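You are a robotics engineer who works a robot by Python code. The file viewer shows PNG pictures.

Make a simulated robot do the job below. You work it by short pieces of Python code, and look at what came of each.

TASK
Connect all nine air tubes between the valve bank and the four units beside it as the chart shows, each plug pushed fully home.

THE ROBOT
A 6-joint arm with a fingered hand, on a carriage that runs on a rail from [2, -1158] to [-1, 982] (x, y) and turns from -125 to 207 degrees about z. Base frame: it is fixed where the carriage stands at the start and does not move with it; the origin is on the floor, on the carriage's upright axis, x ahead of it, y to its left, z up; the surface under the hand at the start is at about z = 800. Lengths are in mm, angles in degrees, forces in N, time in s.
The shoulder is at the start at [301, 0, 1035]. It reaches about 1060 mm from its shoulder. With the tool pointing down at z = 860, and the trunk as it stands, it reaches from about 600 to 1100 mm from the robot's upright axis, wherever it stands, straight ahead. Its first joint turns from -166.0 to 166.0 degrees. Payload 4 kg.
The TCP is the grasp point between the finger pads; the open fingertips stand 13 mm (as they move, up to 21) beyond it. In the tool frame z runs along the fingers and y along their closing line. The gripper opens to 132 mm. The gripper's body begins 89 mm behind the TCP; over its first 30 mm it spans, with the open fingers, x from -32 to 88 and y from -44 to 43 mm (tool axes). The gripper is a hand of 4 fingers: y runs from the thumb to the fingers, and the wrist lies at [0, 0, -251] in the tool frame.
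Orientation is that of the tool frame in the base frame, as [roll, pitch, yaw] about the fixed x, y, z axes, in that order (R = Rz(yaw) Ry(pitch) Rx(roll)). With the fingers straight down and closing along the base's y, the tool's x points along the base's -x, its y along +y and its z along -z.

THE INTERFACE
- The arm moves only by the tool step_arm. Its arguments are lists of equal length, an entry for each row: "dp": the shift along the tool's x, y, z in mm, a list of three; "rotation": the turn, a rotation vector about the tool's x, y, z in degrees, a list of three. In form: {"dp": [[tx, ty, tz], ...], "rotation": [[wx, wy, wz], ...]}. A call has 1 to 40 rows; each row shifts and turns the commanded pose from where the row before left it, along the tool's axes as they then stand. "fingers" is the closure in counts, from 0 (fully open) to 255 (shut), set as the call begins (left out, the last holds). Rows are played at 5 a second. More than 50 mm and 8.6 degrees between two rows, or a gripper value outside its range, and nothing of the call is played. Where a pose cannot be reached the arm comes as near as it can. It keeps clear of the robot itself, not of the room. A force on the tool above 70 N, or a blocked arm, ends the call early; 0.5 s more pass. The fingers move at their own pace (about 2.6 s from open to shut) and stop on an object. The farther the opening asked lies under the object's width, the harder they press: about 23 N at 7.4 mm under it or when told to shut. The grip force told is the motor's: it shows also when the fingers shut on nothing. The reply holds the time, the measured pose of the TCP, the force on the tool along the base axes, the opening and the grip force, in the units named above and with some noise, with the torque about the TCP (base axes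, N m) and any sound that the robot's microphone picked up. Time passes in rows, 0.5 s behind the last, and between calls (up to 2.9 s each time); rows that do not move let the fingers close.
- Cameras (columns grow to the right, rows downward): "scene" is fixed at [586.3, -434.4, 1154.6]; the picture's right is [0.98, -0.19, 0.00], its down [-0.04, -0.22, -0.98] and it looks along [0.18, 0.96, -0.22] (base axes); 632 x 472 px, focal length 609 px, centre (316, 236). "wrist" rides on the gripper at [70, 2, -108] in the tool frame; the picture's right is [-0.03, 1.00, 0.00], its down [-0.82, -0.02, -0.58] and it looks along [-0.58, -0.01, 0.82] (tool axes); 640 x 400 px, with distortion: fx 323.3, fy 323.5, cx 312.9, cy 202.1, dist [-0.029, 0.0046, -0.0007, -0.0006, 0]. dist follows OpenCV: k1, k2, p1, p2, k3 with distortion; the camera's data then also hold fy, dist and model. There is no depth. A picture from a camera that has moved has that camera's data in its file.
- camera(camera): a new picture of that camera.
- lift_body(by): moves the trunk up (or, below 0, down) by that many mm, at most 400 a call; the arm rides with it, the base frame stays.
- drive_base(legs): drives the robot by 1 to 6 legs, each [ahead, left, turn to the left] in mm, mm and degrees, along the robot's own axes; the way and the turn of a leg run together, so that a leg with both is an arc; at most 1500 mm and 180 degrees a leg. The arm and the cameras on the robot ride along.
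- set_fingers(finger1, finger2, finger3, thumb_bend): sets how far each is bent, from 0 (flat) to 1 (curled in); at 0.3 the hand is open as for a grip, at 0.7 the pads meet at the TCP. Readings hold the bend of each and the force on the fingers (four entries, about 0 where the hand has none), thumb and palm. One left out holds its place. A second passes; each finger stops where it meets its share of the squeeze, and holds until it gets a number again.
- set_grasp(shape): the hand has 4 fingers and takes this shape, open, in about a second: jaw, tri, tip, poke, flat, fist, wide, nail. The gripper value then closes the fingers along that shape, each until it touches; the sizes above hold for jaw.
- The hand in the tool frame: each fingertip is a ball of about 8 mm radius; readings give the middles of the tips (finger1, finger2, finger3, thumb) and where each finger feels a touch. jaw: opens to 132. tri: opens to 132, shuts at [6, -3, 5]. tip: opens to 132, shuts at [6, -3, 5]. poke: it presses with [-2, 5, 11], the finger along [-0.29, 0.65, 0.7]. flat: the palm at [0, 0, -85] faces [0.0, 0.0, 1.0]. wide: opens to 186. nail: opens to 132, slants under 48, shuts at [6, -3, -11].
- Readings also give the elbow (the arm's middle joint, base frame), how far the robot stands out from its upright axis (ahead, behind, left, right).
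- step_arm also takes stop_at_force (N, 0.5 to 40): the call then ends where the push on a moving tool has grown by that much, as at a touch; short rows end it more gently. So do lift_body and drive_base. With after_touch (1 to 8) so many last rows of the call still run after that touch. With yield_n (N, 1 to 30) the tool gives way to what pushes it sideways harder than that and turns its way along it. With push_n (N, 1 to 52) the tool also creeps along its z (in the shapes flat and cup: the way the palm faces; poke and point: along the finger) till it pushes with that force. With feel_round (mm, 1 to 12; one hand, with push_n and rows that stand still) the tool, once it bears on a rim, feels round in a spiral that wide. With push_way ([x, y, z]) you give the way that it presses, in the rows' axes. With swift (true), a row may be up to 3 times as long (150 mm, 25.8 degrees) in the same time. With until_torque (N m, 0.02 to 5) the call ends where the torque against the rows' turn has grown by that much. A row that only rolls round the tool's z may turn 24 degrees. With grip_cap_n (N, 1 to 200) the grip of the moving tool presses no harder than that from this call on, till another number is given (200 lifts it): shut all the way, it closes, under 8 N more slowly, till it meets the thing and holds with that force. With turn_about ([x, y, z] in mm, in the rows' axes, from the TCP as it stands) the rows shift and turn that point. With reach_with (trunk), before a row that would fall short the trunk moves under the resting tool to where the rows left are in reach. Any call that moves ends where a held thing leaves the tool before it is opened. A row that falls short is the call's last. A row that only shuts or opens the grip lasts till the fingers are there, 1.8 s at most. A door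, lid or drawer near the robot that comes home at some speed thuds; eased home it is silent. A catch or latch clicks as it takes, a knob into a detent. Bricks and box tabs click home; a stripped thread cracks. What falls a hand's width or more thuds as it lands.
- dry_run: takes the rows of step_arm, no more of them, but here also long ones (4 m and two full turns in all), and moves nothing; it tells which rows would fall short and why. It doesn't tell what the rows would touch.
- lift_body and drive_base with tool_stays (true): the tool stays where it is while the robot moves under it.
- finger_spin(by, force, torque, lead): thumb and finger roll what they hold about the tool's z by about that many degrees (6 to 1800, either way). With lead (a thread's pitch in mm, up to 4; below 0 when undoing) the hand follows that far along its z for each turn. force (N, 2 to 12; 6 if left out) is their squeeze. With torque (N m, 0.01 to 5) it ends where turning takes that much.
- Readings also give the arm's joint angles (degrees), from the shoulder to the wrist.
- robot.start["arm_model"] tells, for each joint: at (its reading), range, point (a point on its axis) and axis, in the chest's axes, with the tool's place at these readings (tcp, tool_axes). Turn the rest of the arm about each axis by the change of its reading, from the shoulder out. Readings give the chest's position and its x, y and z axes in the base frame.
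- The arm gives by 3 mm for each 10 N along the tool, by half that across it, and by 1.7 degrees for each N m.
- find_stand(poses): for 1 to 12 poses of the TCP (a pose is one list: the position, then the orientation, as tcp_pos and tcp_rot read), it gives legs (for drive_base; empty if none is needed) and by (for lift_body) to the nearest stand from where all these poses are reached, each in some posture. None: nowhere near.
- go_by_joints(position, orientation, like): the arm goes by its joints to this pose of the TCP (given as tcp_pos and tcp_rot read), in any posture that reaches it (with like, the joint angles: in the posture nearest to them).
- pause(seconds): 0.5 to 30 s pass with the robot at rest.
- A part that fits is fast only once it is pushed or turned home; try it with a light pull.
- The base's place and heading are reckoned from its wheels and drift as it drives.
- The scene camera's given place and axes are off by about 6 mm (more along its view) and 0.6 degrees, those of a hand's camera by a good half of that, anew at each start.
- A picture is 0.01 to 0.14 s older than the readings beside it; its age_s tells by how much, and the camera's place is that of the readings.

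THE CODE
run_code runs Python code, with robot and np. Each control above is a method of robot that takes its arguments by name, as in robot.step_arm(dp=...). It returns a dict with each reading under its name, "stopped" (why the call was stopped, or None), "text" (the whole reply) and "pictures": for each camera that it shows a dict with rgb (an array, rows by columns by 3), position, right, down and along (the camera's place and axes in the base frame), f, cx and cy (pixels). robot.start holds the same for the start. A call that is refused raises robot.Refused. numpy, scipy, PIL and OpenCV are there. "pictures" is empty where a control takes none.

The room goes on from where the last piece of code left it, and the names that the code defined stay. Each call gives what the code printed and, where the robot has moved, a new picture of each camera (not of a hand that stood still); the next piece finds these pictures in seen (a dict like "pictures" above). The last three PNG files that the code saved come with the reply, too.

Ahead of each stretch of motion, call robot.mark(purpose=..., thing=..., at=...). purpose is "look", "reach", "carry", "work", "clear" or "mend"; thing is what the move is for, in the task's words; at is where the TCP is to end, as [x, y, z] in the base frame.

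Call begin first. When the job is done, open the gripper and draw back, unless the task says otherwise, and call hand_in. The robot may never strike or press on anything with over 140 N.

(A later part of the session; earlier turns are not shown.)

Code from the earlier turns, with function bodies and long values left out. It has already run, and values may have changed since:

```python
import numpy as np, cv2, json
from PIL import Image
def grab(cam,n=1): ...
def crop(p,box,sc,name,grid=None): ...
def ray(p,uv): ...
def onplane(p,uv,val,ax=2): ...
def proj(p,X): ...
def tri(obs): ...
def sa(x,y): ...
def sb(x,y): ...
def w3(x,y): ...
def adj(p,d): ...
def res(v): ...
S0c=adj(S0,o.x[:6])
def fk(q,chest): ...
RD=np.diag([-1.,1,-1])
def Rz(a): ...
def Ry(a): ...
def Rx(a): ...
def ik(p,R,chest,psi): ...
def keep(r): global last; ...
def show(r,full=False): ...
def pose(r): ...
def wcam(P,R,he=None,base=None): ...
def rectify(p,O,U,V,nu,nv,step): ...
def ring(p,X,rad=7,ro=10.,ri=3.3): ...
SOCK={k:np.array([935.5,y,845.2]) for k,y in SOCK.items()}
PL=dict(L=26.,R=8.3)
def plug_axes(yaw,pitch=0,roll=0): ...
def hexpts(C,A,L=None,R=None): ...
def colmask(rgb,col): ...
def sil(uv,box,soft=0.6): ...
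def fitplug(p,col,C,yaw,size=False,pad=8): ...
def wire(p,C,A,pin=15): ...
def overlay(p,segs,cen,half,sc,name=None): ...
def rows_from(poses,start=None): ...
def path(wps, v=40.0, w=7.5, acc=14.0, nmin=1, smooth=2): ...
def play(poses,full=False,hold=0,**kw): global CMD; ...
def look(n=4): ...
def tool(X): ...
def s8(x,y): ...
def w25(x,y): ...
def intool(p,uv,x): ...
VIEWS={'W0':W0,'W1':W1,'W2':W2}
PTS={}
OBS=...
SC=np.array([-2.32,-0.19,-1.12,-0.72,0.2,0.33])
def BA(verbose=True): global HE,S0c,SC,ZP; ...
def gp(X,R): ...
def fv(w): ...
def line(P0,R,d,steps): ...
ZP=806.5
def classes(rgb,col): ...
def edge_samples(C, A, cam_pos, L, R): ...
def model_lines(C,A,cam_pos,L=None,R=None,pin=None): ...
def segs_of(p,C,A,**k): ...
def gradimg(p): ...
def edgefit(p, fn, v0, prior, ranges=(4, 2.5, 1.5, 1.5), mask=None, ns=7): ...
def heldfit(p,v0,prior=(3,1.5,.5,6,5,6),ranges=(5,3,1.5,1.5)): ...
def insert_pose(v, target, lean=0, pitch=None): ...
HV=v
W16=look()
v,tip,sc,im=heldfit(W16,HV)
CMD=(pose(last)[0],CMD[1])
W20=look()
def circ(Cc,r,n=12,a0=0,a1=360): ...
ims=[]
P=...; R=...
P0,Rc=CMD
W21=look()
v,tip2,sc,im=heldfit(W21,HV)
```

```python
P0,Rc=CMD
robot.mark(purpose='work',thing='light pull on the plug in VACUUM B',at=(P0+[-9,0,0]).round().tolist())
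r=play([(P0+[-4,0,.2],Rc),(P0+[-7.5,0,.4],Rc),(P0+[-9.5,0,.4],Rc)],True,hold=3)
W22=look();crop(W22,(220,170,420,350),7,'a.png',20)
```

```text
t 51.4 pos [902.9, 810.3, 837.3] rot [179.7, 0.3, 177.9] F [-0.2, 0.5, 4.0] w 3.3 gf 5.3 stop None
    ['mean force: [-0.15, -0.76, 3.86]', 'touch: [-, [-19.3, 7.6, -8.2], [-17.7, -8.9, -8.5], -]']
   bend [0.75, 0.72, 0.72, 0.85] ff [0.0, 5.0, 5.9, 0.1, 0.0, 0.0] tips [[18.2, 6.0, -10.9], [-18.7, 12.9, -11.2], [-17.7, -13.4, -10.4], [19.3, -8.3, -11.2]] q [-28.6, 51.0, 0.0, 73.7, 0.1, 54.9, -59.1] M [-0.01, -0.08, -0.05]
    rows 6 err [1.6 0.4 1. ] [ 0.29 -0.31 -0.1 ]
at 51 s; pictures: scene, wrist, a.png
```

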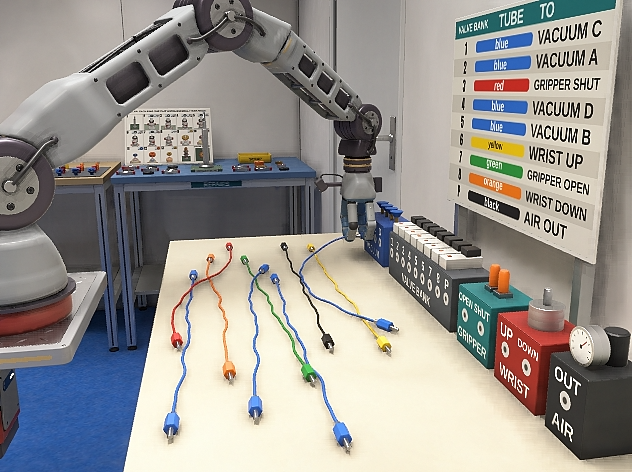

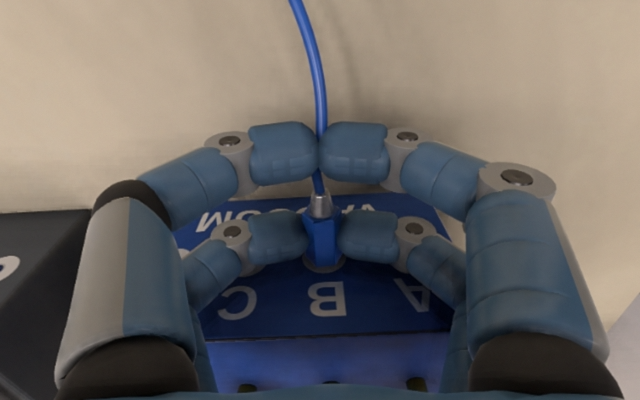

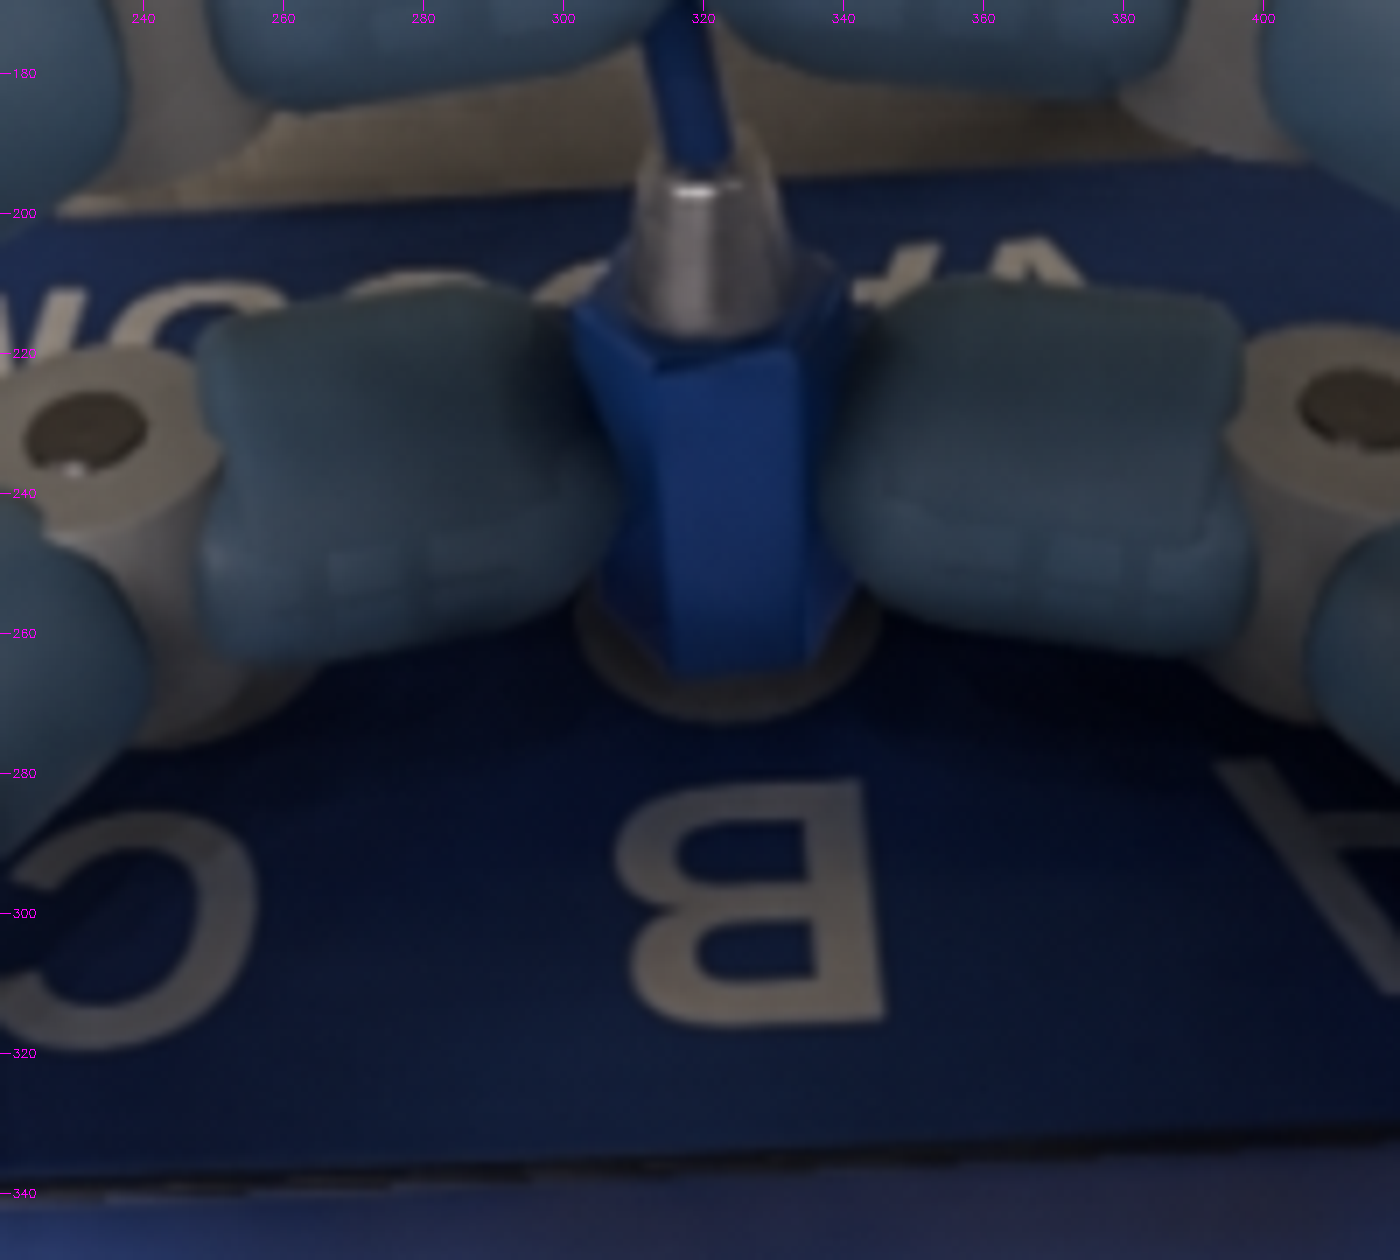

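```python
P0,Rc=CMD
r=play([(P0+[-2,0,0],Rc)],True,hold=2)
W23=look();a=crop(W23,(260,170,380,330),6,None,20)
Sx=grab('scene',4)
C,y,_=fitplug(adj(Sx,SC),'blue',onplane(S0c,(385,325),ZP),-70,pad=3);print(C,y, onplane(S0c,(397.5,328.5),ZP),onplane(S0c,(375,320.5),ZP))
Image.fromarray(a).save('a.png')
```

```text
t 52.1 pos [901.2, 810.0, 839.1] rot [179.7, 0.3, 177.9] F [3.6, 0.1, 4.0] w 3.3 gf 5.6 stop None
    ['mean force: [2.65, 0.56, 3.33]', 'touch: [-, [-19.4, 7.8, -9.2], [-18.4, -7.7, -9.0], -]']
   bend [0.75, 0.72, 0.72, 0.85] ff [0.1, 5.3, 5.8, 0.0, 0.0, 0.0] tips [[18.2, 6.0, -10.9], [-18.7, 12.9, -11.2], [-17.7, -13.4, -10.4], [19.3, -8.3, -11.2]] q [-28.7, 50.8, 0.0, 74.0, 0.1, 54.7, -59.1] M [-0.03, -0.03, -0.02]
    rows 3 err [1.9 0.1 2.8] [ 0.29 -0.31 -0.1 ]
[843.36 401.4  806.48] -66.33081087566087 [857.98 380.41 806.48] [834.04 418.29 806.48]
at 52 s; pictures: scene, wrist, a.png
```

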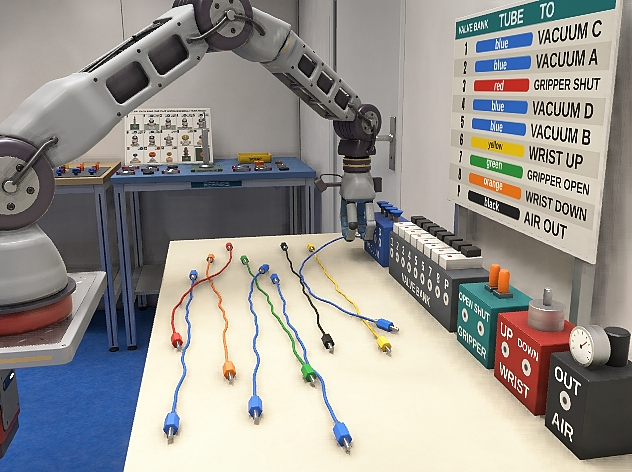

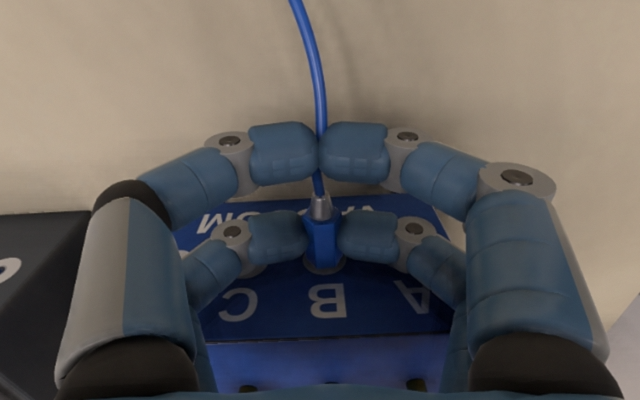

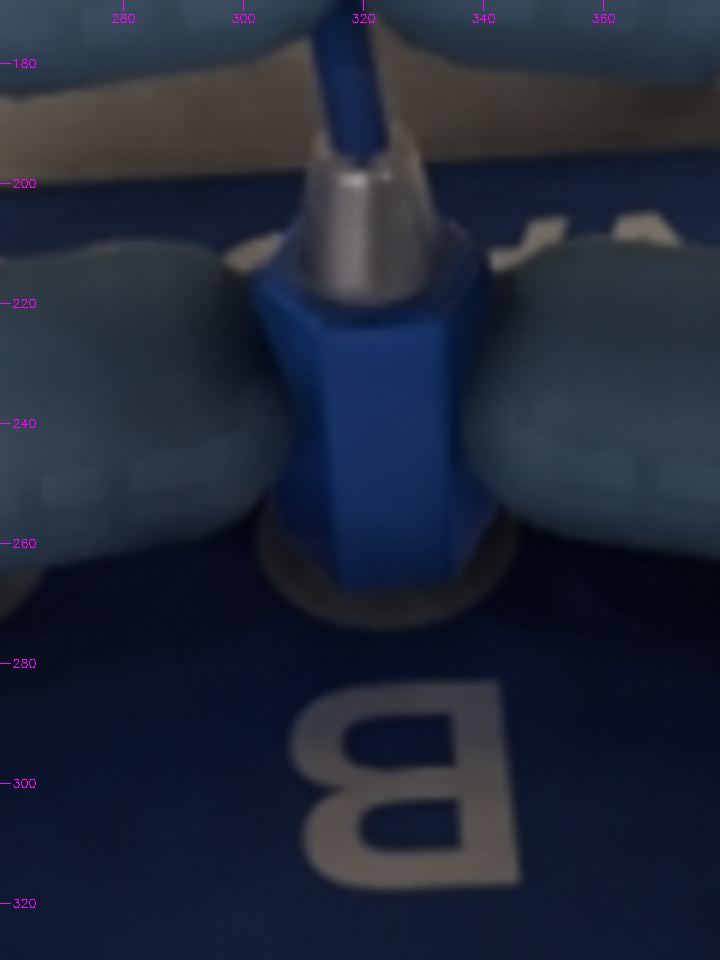

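```python
GP=np.array([-18.1,0.15,-10.7]);BACK=4.5;ZG=807.7
def grasp_pose(C,yaw,dz=0,back=None):
    R=Rz(yaw)@RD;a=np.array([np.cos(np.radians(yaw)),np.sin(np.radians(yaw)),0])
    G=np.array([C[0],C[1],ZG+dz])-a*(BACK if back is None else back)
    return gp(G,R)
def release(up=22,side=(0,0),w=24):
    global CMD
    P0,Rc=pose(last)[0],CMD[1];CMD=(P0,Rc);u=-Rc[:,2]
    robot.mark(purpose='clear',thing='the seated plug',at=(P0+u*up).round().tolist())
    return [(P0,Rc),(P0+u*2+[-.5,0,0],Rc),(P0+u*10+[-2,0,0],Rc)]
def path_from(start,wps,**k):
    global CMD
    c=CMD;CMD=start;out=path(wps,**k);CMD=c;return out
CMD=(pose(last)[0],CMD[1])
ps=release()
r=play(ps+[(ps[-1][0]+[-6,0,16],ps[-1][1])],True,fingers=fv(24))
W24=look();crop(W24,(200,120,440,330),6,'a.png',20)
hov=grasp_pose([843.4,401.4],-62,dz=42)
robot.mark(purpose='reach',thing='free plug of the first blue tube',at=hov[0].round().tolist())
r=play(path([(np.array([855,760,893.]),Rz(-6)@RD),(hov[0]+[0,40,40],Rz(-55)@RD),hov]),True)
W25=look()
def tablefit(p,col,C,yaw,first=True):
    C=np.array([C[0],C[1],ZP])
    if first: C,y,_=fitplug(p,col,C,yaw,pad=3)
    else: y=yaw
    fn=lambda v:model_lines(np.array([v[0],v[1],ZP]),plug_axes(v[2]),p['position'])
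    best=max((edgefit(p,fn,[C[0],C[1],y0],np.array([5,5,15])) for y0 in {y,yaw}),key=lambda t:t[1])
    v,q=best;C=np.array([v[0],v[1],ZP]);print('plug',C,round(v[2],1),'q',round(q))
    return C,v[2]
def footprint(p,C,yaw):
    Pg,Rg=grasp_pose(C,yaw);segs=[]
    for x in(18,-18):
        for s_ in(1,-1):
            q=[Pg+Rg@np.array([x+dx,s_*yy,-3.]) for dx,yy in((-8,12),(8,12),(8,36),(-8,36),(-8,12))];uv=proj(p,np.array(q));segs+=list(zip(uv,uv[1:]))
    return segs
C,y=tablefit(W25,'blue',[843.4,401.4],-62)
overlay(W25,segs_of(W25,C,plug_axes(y))+footprint(W25,C,y),(320,150),150,4.5,'b.png')
```

```text
t 54.5 pos [891.8, 810.4, 861.7] rot [179.7, 0.2, 178.0] F [-0.5, 0.0, 0.0] w 23.9 gf 0.0 stop None
   bend [0.68, 0.68, 0.67, 0.52] ff [0.0, 0.0, 0.0, 0.0, 0.1, 0.0] tips [[18.2, 20.1, -11.7], [-17.3, 21.3, -10.9], [-18.6, -20.9, -9.9], [19.0, -21.2, -11.2]] q [-29.1, 48.1, 0.0, 75.5, 0.2, 56.2, -58.8] M [-0.02, 0.02, 0.03]
    rows 4 err [-1.4  0.4 -3.4] [ 0.29 -0.21 -0.  ]
t 57.6 pos [832.7, 421.1, 835.2] rot [179.5, -0.3, 118.1] F [-0.6, 0.5, 0.1] w 23.9 gf 0.0 stop None
   bend [0.68, 0.68, 0.67, 0.52] ff [0.0, 0.0, 0.1, 0.0, 0.0, 0.0] tips [[18.2, 20.1, -11.7], [-17.3, 21.3, -10.9], [-18.6, -20.9, -9.9], [19.0, -21.2, -11.2]] q [6.4, 34.7, 0.0, 108.1, 0.6, 37.0, -34.9] M [0.0, -0.01, 0.01]
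    rows 13 err [ 0.04 -0.18 -3.8 ] [ 0.5 -0.3  0.1]
plug [845.55 400.38 806.48] -59.3 q 69
at 58 s; pictures: scene, wrist, a.png, b.png
```

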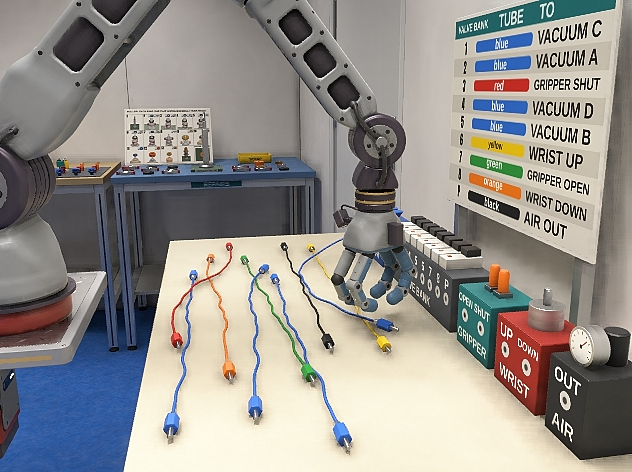

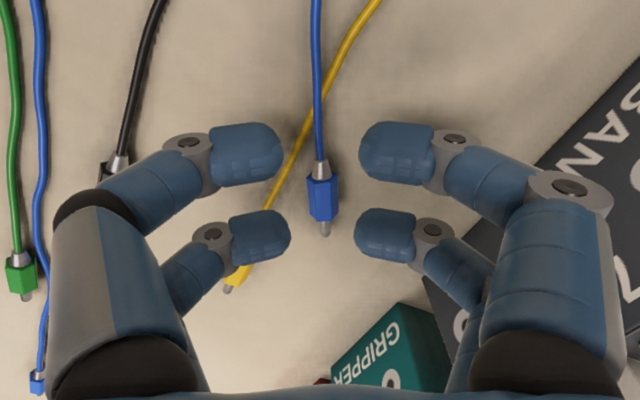

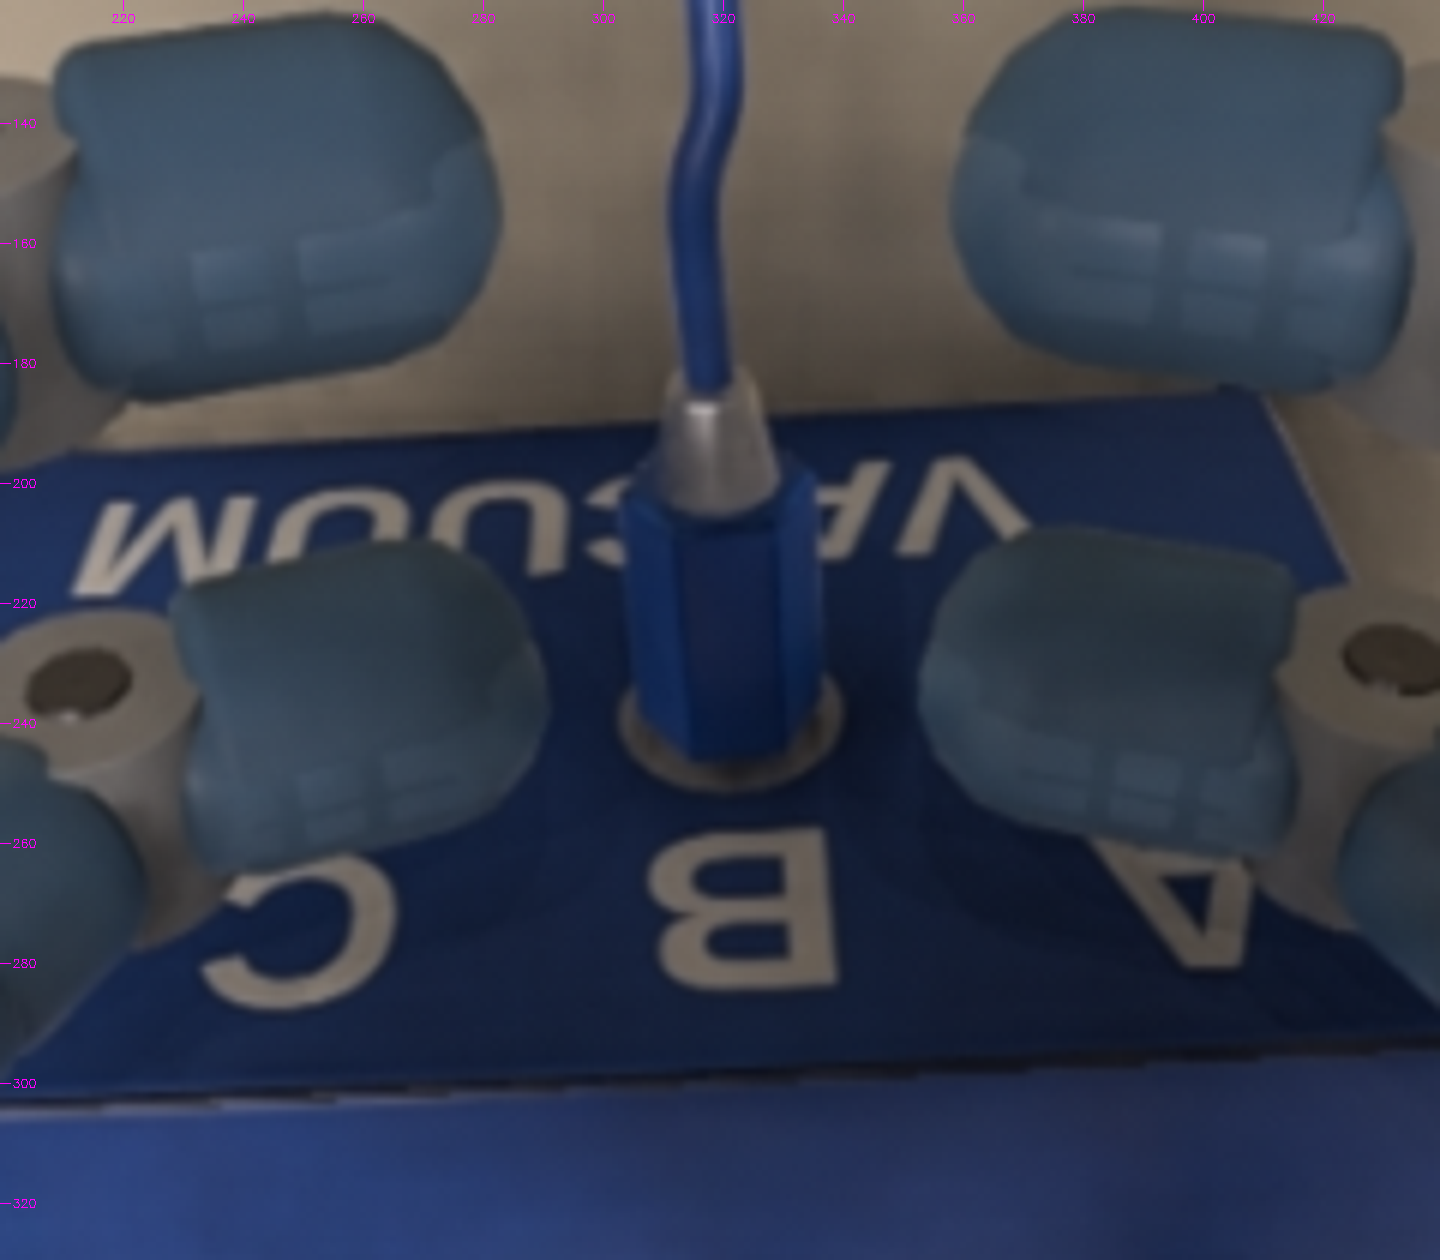

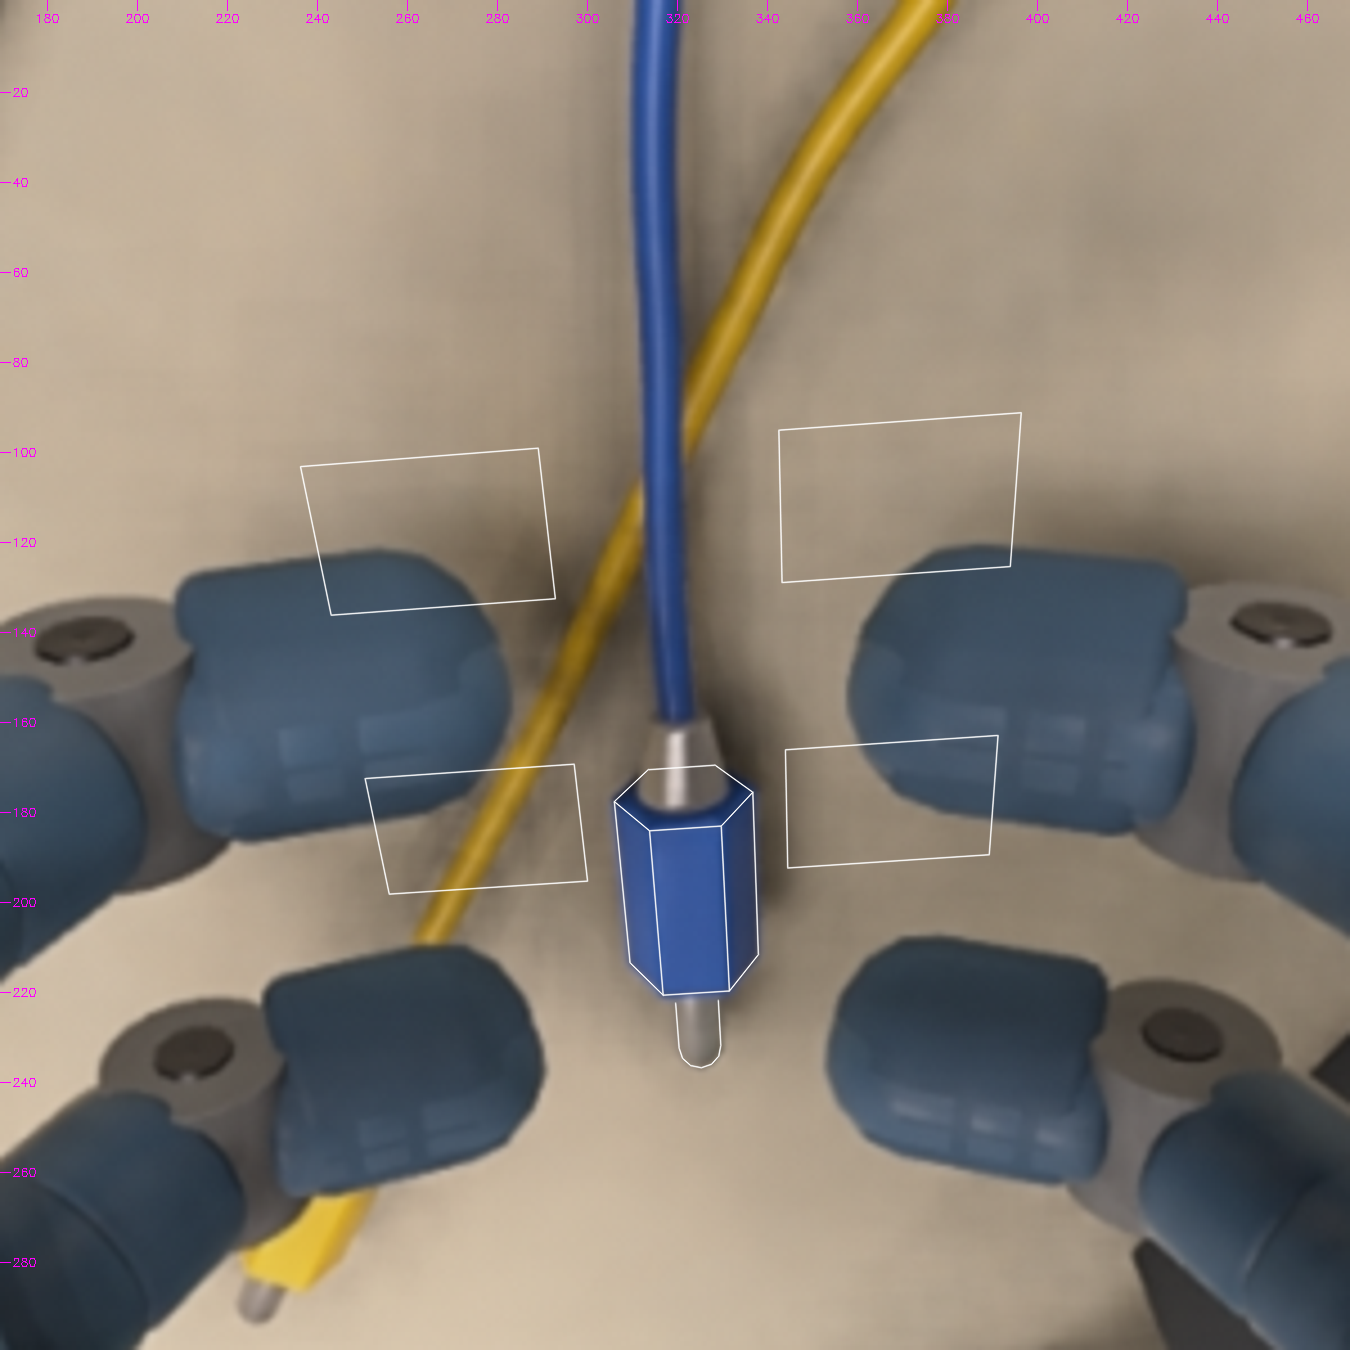

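```python
def grasp_pose(C,yaw,dz=0,back=None,side=0,pitch=0):
    R=Rz(yaw)@Ry(pitch)@RD;a=np.array([np.cos(np.radians(yaw)),np.sin(np.radians(yaw)),0]);l=np.array([-a[1],a[0],0])
    G=np.array([C[0],C[1],ZG+dz])-a*(BACK if back is None else back)+l*side
    return gp(G,R)
def rebase():
    global CMD
    CMD=(pose(last)[0],CMD[1])
def fz(r): return r['mean force'][2] if 'mean force' in r else r['force'][2]
rebase()
CP,YP=C,y
g=lambda dz,side:grasp_pose(CP,YP,dz=dz,side=side,pitch=5)
robot.mark(purpose='reach',thing='free plug of the first blue tube',at=g(0,9)[0].round().tolist())
r=play(path([g(14,3.5)],v=16,acc=9)+[g(7,3.5),g(3.5,6),g(1,8.5),g(-.2,9)],True,hold=1)
W26=look();overlay(W26,[],(320,200),100,6,'a.png')
```

```text
t 59.5 pos [841.7, 424.9, 798.2] rot [179.7, -4.8, 120.4] F [-0.6, -0.8, 2.4] w 25.5 gf 0.0 stop None
   bend [0.68, 0.68, 0.68, 0.52] ff [0.0, 0.2, 0.1, 0.0, 0.0, 0.0] tips [[18.2, 20.1, -11.7], [-18.2, 20.2, -10.9], [-17.7, -21.0, -11.0], [19.0, -21.2, -11.2]] q [7.6, 40.3, 0.0, 104.3, 6.5, 38.3, -43.1] M [-0.05, 0.03, -0.01]
    rows 8 err [ 0.53 -0.18 -0.22] [-0.02 -0.36 -0.35]
at 60 s; pictures: scene, wrist, a.png
```

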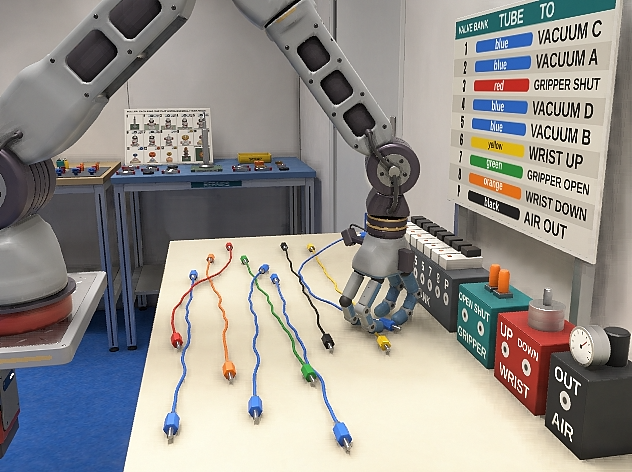

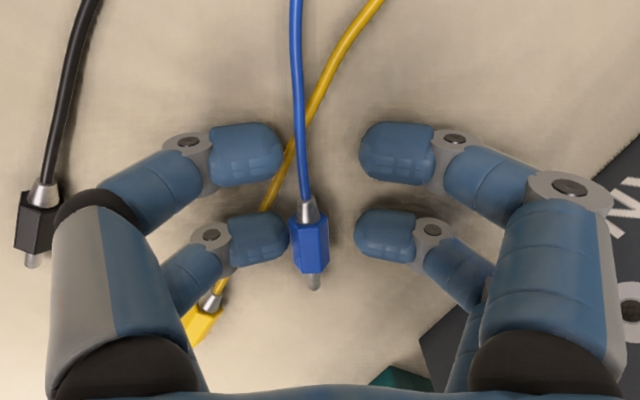

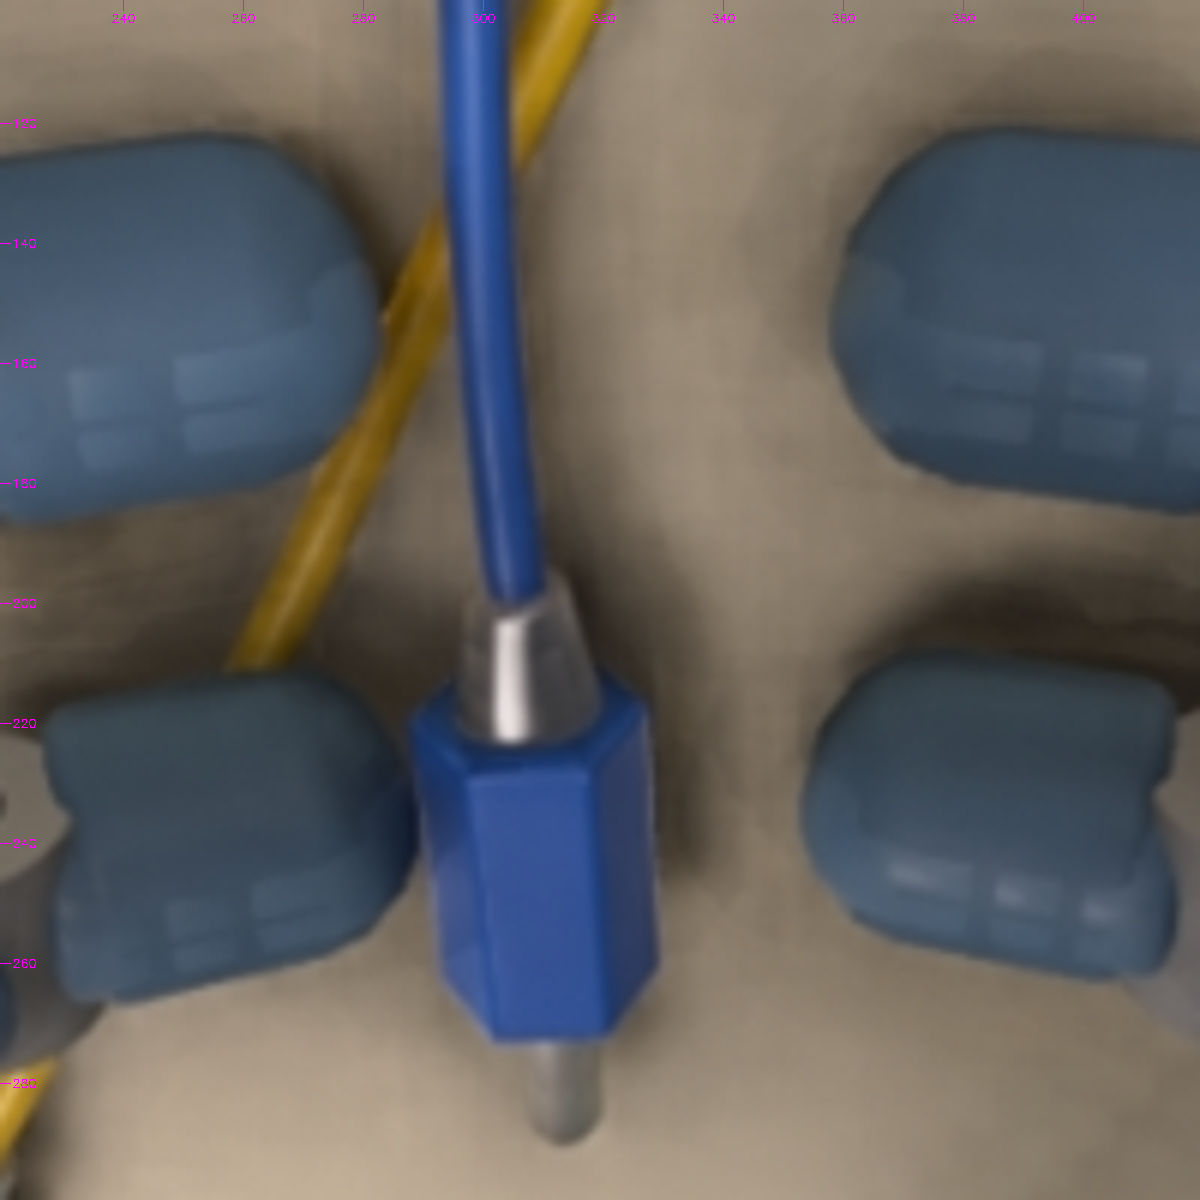

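```python
rebase()
r=play([CMD]*2,True,push_n=4.5)
r=play([CMD]*6,True,push_n=3,grip_cap_n=5,fingers=255)
W27=look();a=overlay(W27,[],(320,200),90,5)
Image.fromarray(a).save('a.png')
```

```text
t 60.1 pos [841.5, 424.8, 798.0] rot [179.7, -4.8, 120.4] F [-1.1, -0.2, 4.9] w 25.5 gf 0.1 stop None
    ['mean force: [-1.38, -0.84, 3.22]', 'touch: [-, [-23.9, 15.8, -3.0], [-23.1, -15.0, -4.1], -]']
   bend [0.68, 0.68, 0.68, 0.52] ff [0.1, 0.8, 1.0, 0.0, 0.0, 0.0] tips [[18.2, 20.1, -11.7], [-18.2, 20.2, -10.9], [-17.7, -21.0, -11.0], [19.0, -21.2, -11.2]] q [7.6, 40.3, 0.0, 104.4, 6.5, 38.2, -43.0] M [-0.14, -0.02, 0.02]
    rows 2 err [-0.2 -0.1 -0.2] [-0.02 -0.36 -0.35]
t 62.5 pos [841.5, 425.3, 798.1] rot [179.6, -4.9, 120.5] F [0.2, -0.2, 2.6] w 5.9 gf 4.3 stop None
    ['mean force: [-0.36, -0.96, 2.83]', 'touch: [-, [-18.8, 5.4, -10.8], [-17.9, -10.3, -9.5], -]']
   bend [0.76, 0.73, 0.71, 0.59] ff [0.1, 3.1, 2.5, 0.0, 0.0, 0.1] tips [[17.8, 5.3, -9.2], [-18.3, 11.2, -12.1], [-18.5, -15.6, -11.9], [18.5, -9.9, -11.0]] q [7.6, 40.3, 0.0, 104.4, 6.6, 38.2, -43.2] M [-0.07, 0.01, -0.02]
    rows 6 err [0.  0.5 0.1] [ 0.12 -0.39 -0.26]
at 63 s; pictures: scene, wrist, a.png
```

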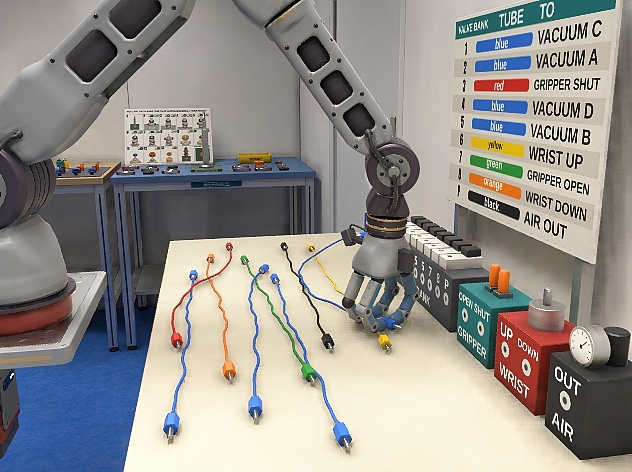

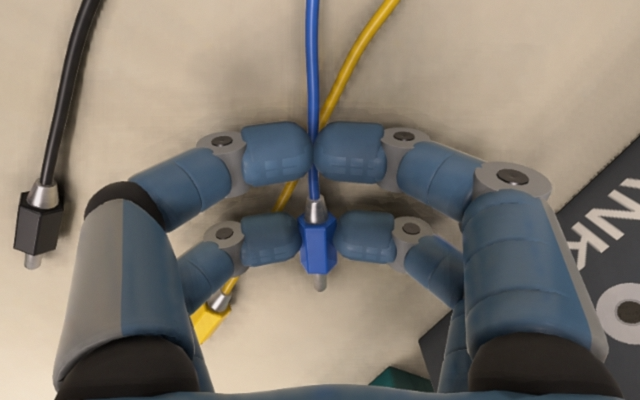

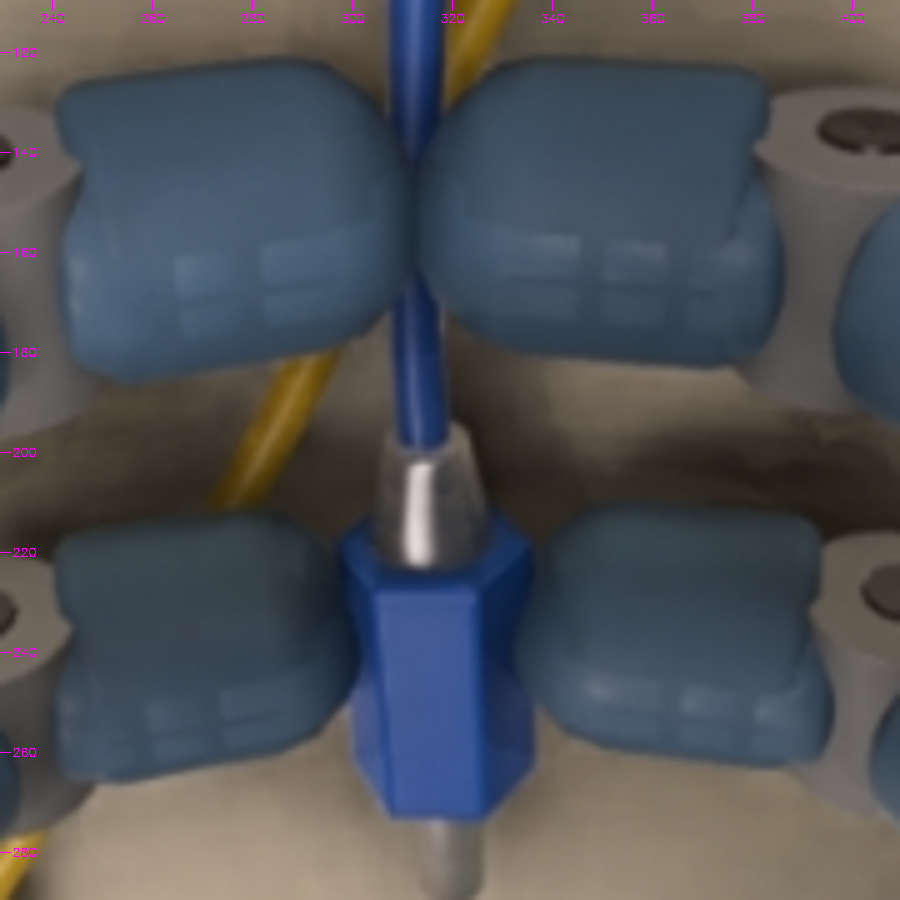

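```python
def held_init(p,C,yaw):
    P,R=p['PR'];Q=(R@RD.T).T
    c=Q@(np.array(C)-P);A=Q@plug_axes(yaw);a=A[:,0]
    return np.array([c[0],c[1],c[2],np.degrees(np.arctan2(a[1],a[0])),np.degrees(np.arcsin(a[2])),0])
P0,Rc=CMD
robot.mark(purpose='carry',thing='free plug of the first blue tube to valve port 5',at=(P0+[0,0,28]).round().tolist())
r=play([(P0+[0,0,8],Rc),(P0+[0,1,17],Rc),(P0+[0,5,28],Rc)],True)
W28=look()
v,tip,sc,im=heldfit(W28,[20.5,-2,11.5,0,5,0],prior=(3,2,.5,6,1.5,5));print(v,tip,sc);HV=v
Image.fromarray(im).save('a.png')
```

```text
t 63.6 pos [840.7, 430.9, 826.0] rot [179.6, -4.9, 120.5] F [-0.5, -0.3, 0.3] w 5.8 gf 4.9 stop None
    ['touch: [-, [-18.2, 5.9, -10.9], [-17.9, -8.6, -9.5], -]']
   bend [0.76, 0.73, 0.72, 0.59] ff [0.0, 2.9, 2.7, 0.1, 0.1, 0.0] tips [[17.8, 5.3, -9.2], [-18.3, 11.2, -12.1], [-18.6, -15.6, -12.0], [18.5, -9.9, -11.0]] q [7.2, 37.5, 0.0, 104.3, 6.3, 41.0, -42.3] M [0.04, 0.01, -0.02]
    rows 3 err [-0.8  0.6 -0.1] [ 0.12 -0.39 -0.26]
[19.22 -2.01 11.41  1.58  2.37  9.99] [46.63 -1.26 12.54] 96.4444009668804
at 64 s; pictures: scene, wrist, a.png
```

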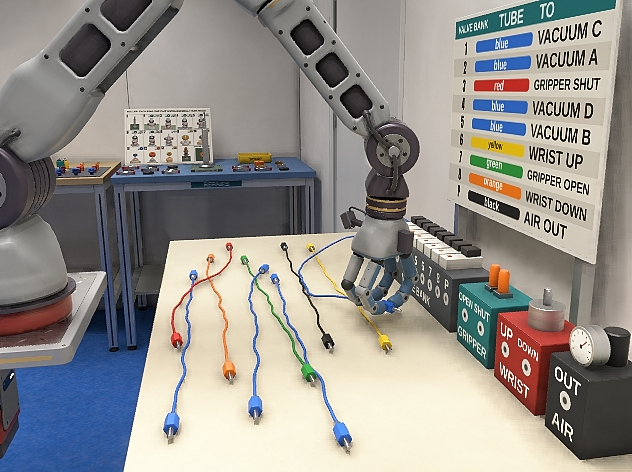

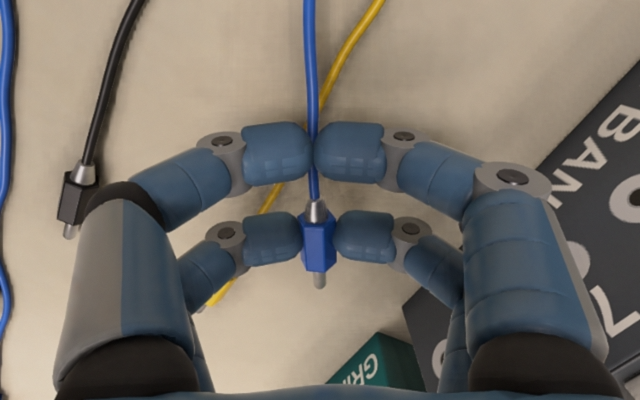

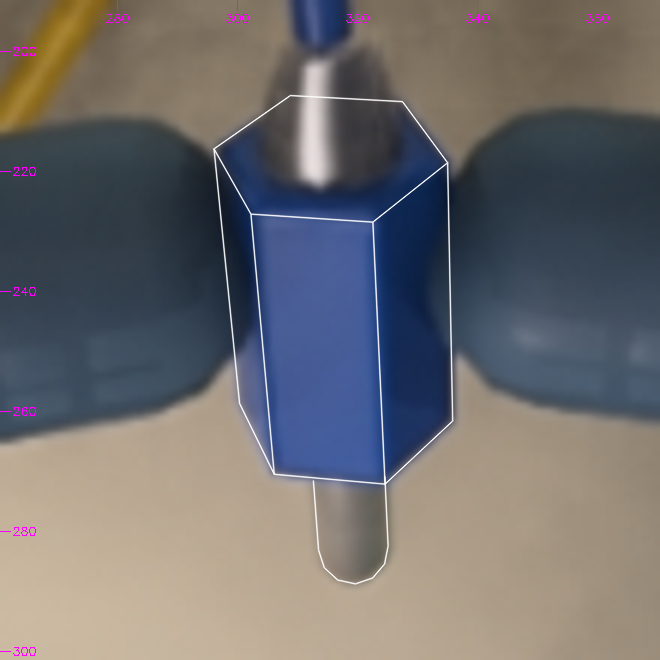

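```python
def recam(p): return wcam(*p['PR'],base=p)
def addrings(name,p,keys,thr=.93):
    VIEWS[name]=p
    for k in keys:
        a,b,c=ring(recam(p),SOCK[k],rad=4)
        if c>thr: OBS.append((name,k,a,.25))
addrings('W16',W16,'ABC')
PTS['b4f2']=np.array([871.3,766.3,ZP])
for nm,key,C0,y0 in [('W3','b4f',[883.7,765.8],92),('W10','b4f2',[871.2,766.2],83.5),('W9','b4f2',[871.2,766.2],83.5),('W2','b4f',[884,766],92)]:
    p=recam(globals()[nm]);VIEWS[nm]=globals()[nm]
    if nm=='W9': continue
    C,y=tablefit(p,'blue',C0,y0,first=False)
    OBS[:]=[o_ for o_ in OBS if not(o_[0]==nm and o_[1]==key)];OBS.append((nm,key,proj(p,C),.4))
del VIEWS['W9']
BA()
for nm,C0,y0 in [('W10',[871.2,766.2],83.5),('W11',[865.6,766.5],87),('W25',[845.5,400.4],-59.3)]:
    p=recam(globals()[nm])
    fn=lambda v:model_lines(np.array([v[0],v[1],ZP]),plug_axes(v[2]),p['position'],v[3],v[4],v[5])
    v,q=edgefit(p,fn,[*C0,y0,22.3,7.65,16.3],np.array([5,5,10,2,1,3]));print(nm,v,q)
```

```text
plug [883.15 766.3  806.48] 96.1 q 40
plug [871.52 767.33 806.48] 84.0 q 57
plug [884.56 765.66 806.48] 89.0 q 59
HE [-1.   -3.26 -0.31 -0.21  0.04  0.14] SC [-1.52  1.61  1.   -0.74  0.64  0.25] g [846.26 806.4  933.42   2.19] cost 18.035301854293543
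W0 [-0.92  0.78  0.04 -0.02  0.02  0.01]
W1 [-0.06 -0.18  0.01  0.01 -0.   -0.  ]
W2 [-0.26  0.19  0.2   0.03  0.07 -0.03]
W16 [-0.07 -0.02 -0.22 -0.02  0.01  0.01]
W3 [ 0.53 -0.01  0.07  0.   -0.01 -0.01]
W10 [ 0. -0. -0. -0.  0. -0.]
W10 [871.3  765.89  83.48  22.18   7.94  16.4 ] 87.12585808102733
W11 [865.66 766.24  87.13  22.56   7.7   16.51] 89.94346063802803
W25 [844.92 401.29 -58.78  22.98   7.54  16.07] 94.76033423458856
at 64 s; pictures: none, as the robot has not moved
```

```python
def model_lines(C,A,cam_pos,L=None,R=None,pin=None,withpin=True):
    L=L or PL['L'];R=R or PL['R'];pin=pin or PL['pin'];rp=PL['rp']
    c=A.T@(cam_pos-C);cd=c[1:]/np.linalg.norm(c[1:])
    E=[(a,b) for a,b,k in edge_samples(C,A,cam_pos,L,R) if not(k=='rear' and ((a+b)[1:]/2)@cd<-4.5)]
    if withpin:
        t=np.array([L/2+pin-rp,0,0]);d=t-c;d/=np.linalg.norm(d)
        e1=np.cross(d,[1,0,0]);e1/=np.linalg.norm(e1);e2=np.cross(e1,d)
        if e2[0]<0:e2=-e2
        arc=[t+rp*(np.cos(x)*e1+np.sin(x)*e2) for x in np.linspace(0,np.pi,4)]
        E+=list(zip(arc,arc[1:]))+[(t+s*rp*e1,t+s*rp*e1-[pin-rp-7.5,0,0]) for s in(1,-1)]
    return [(C+A@a,C+A@b) for a,b in E]
PL.update(L=22.4,R=7.7,pin=16.4)
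def tablefit(p,col,C,yaw,first=True):
    C=np.array([C[0],C[1],ZP]);y=yaw
    if first: C,y,_=fitplug(p,col,C,yaw,pad=3)
    fn=lambda v:model_lines(np.array([v[0],v[1],ZP]),plug_axes(v[2]),p['position'])
    a=plug_axes(y)[:,0]
    best=max((edgefit(p,fn,[C[0]+a[0]*d,C[1]+a[1]*d,y0],np.array([5,5,15]),ranges=(4,3,2,1.5,1.5)) for y0 in {y,yaw} for d in(0,-1.5)),key=lambda t:t[1])
    v,q=best;C=np.array([v[0],v[1],ZP]);print('plug',C,round(v[2],1),'q',round(q))
    return C,v[2]
def heldfit(p,v0,prior=(3,2,.25,6,3,6),multi=True):
    q=wcam(np.zeros(3),RD,base=p)
    fn=lambda v:model_lines(v[:3],plug_axes(v[3],v[4],v[5]),q['position'])
    v0=np.array(v0,float)
    st=[v0]+([v0+[d,0,0,0,0,0] for d in(-1.5,1.5)]+[v0+[0,0,0,0,0,d] for d in(-10,10)] if multi else [])
    v,sc=max((edgefit(q,fn,s_,np.array(prior,float),(4,3,2,1.5,1.5)) for s_ in st),key=lambda t:t[1])
    A=plug_axes(*v[3:]);tip=v[:3]+A[:,0]*(PL['L']/2+PL['pin'])
    return v,tip,sc,overlay(q,segs_of(q,v[:3],A),proj(q,v[:3])+[0,12],60,6)
def touches(r):
    l=[x for x in r['text'].split('\n') if x.startswith('touch:')]
    if not l: return [None]*4
    return eval(l[0][6:].replace('-,','None,').replace('-]','None]'))
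def zheld(r):
    t=touches(r);return -(t[1][2]+t[2][2])/2,(t[1][1]+t[2][1])/2
z0,y0=zheld(last)
HV,tip,sc,im=heldfit(W28,[20.5,y0,z0,1,3,8]);print(z0,HV,tip,sc)
def preinsert(k,lean=0,stand=12,via=None,thing='',v=32,pitch=None):
    global TARGET
    TARGET=k
    Pt,Rt=insert_pose(HV,SOCK[k]+[-stand,0,0],lean=lean,pitch=pitch)
    robot.mark(purpose='carry',thing=thing,at=Pt.round().tolist())
    rebase()
    wps=(via(Pt,Rt) if via else [(Pt+[-22,0,8],Rt)])+[(Pt,Rt)]
    return play(path(wps,v=v,acc=10))
def measure(k,names=()):
    global HV,WM,ERR
    WM=look(5);P,R=pose(last);z0,y0=zheld(last)
    v0=HV.copy();v0[2]=.5*(HV[2]+z0)
    HV,tip,sc,im=heldfit(WM,v0);Q=R@RD.T
    tw=P+Q@tip;ax=Q@plug_axes(*HV[3:])[:,0]
    _,X,c=ring(WM,SOCK[k],rad=4)
    print('held',HV,'q',round(sc),'touch z',z0,'| tip',tw,'axis yaw/pitch',np.degrees(ax[1:]).round(1),'| ring',X,round(c,2),'map',SOCK[k])
    for n in names: print('   ',n,ring(WM,SOCK[n],rad=4)[1:],SOCK[n])
    ERR=X-tw;print('to go',ERR)
    im2=overlay(WM,[tuple(proj(WM,np.array(e))) for e in circ(X,9.9,24)],(320,250),120,3)
    Image.fromarray(np.hstack([im,im2])).save('a.png')
r=preinsert('5',thing='free plug of the first blue tube to valve port 5',via=lambda Pt,Rt:[(Pt+[-28,-15,6],Rz(-10)@Rt)])
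measure('5','46')
```

```text
10.2 [19.63 -2.04  9.48  1.61  3.69  9.98] [47.16 -1.26 11.26] 85.97793152525583
t 66.3 pos [873.7, 524.7, 839.6] rot [179.9, -3.4, 178.5] F [0.5, -0.2, -0.2] w 5.8 gf 4.6 stop None
    ['touch: [-, [-18.5, 5.6, -11.5], [-17.5, -8.9, -9.6], -]']
    rows 11 err [-0.13 -0.08  1.54] [ 0.2  -0.29  0.11]
held [20.1  -2.19  9.11  2.04  5.17  7.36] q 77 touch z 10.55 | tip [921.82 522.21 848.35] axis yaw/pitch [0.5 1.8] | ring [933.56 523.12 847.42] 0.94 map [933.56 522.19 846.26]
    4 (array([933.63, 557.22, 847.31]), 0.9545864462852478) [933.63 556.16 846.26]
    6 (array([933.49, 488.97, 847.51]), 0.9521235823631287) [933.49 488.22 846.26]
to go [11.74  0.91 -0.93]
at 66 s; pictures: scene, wrist, a.png
```

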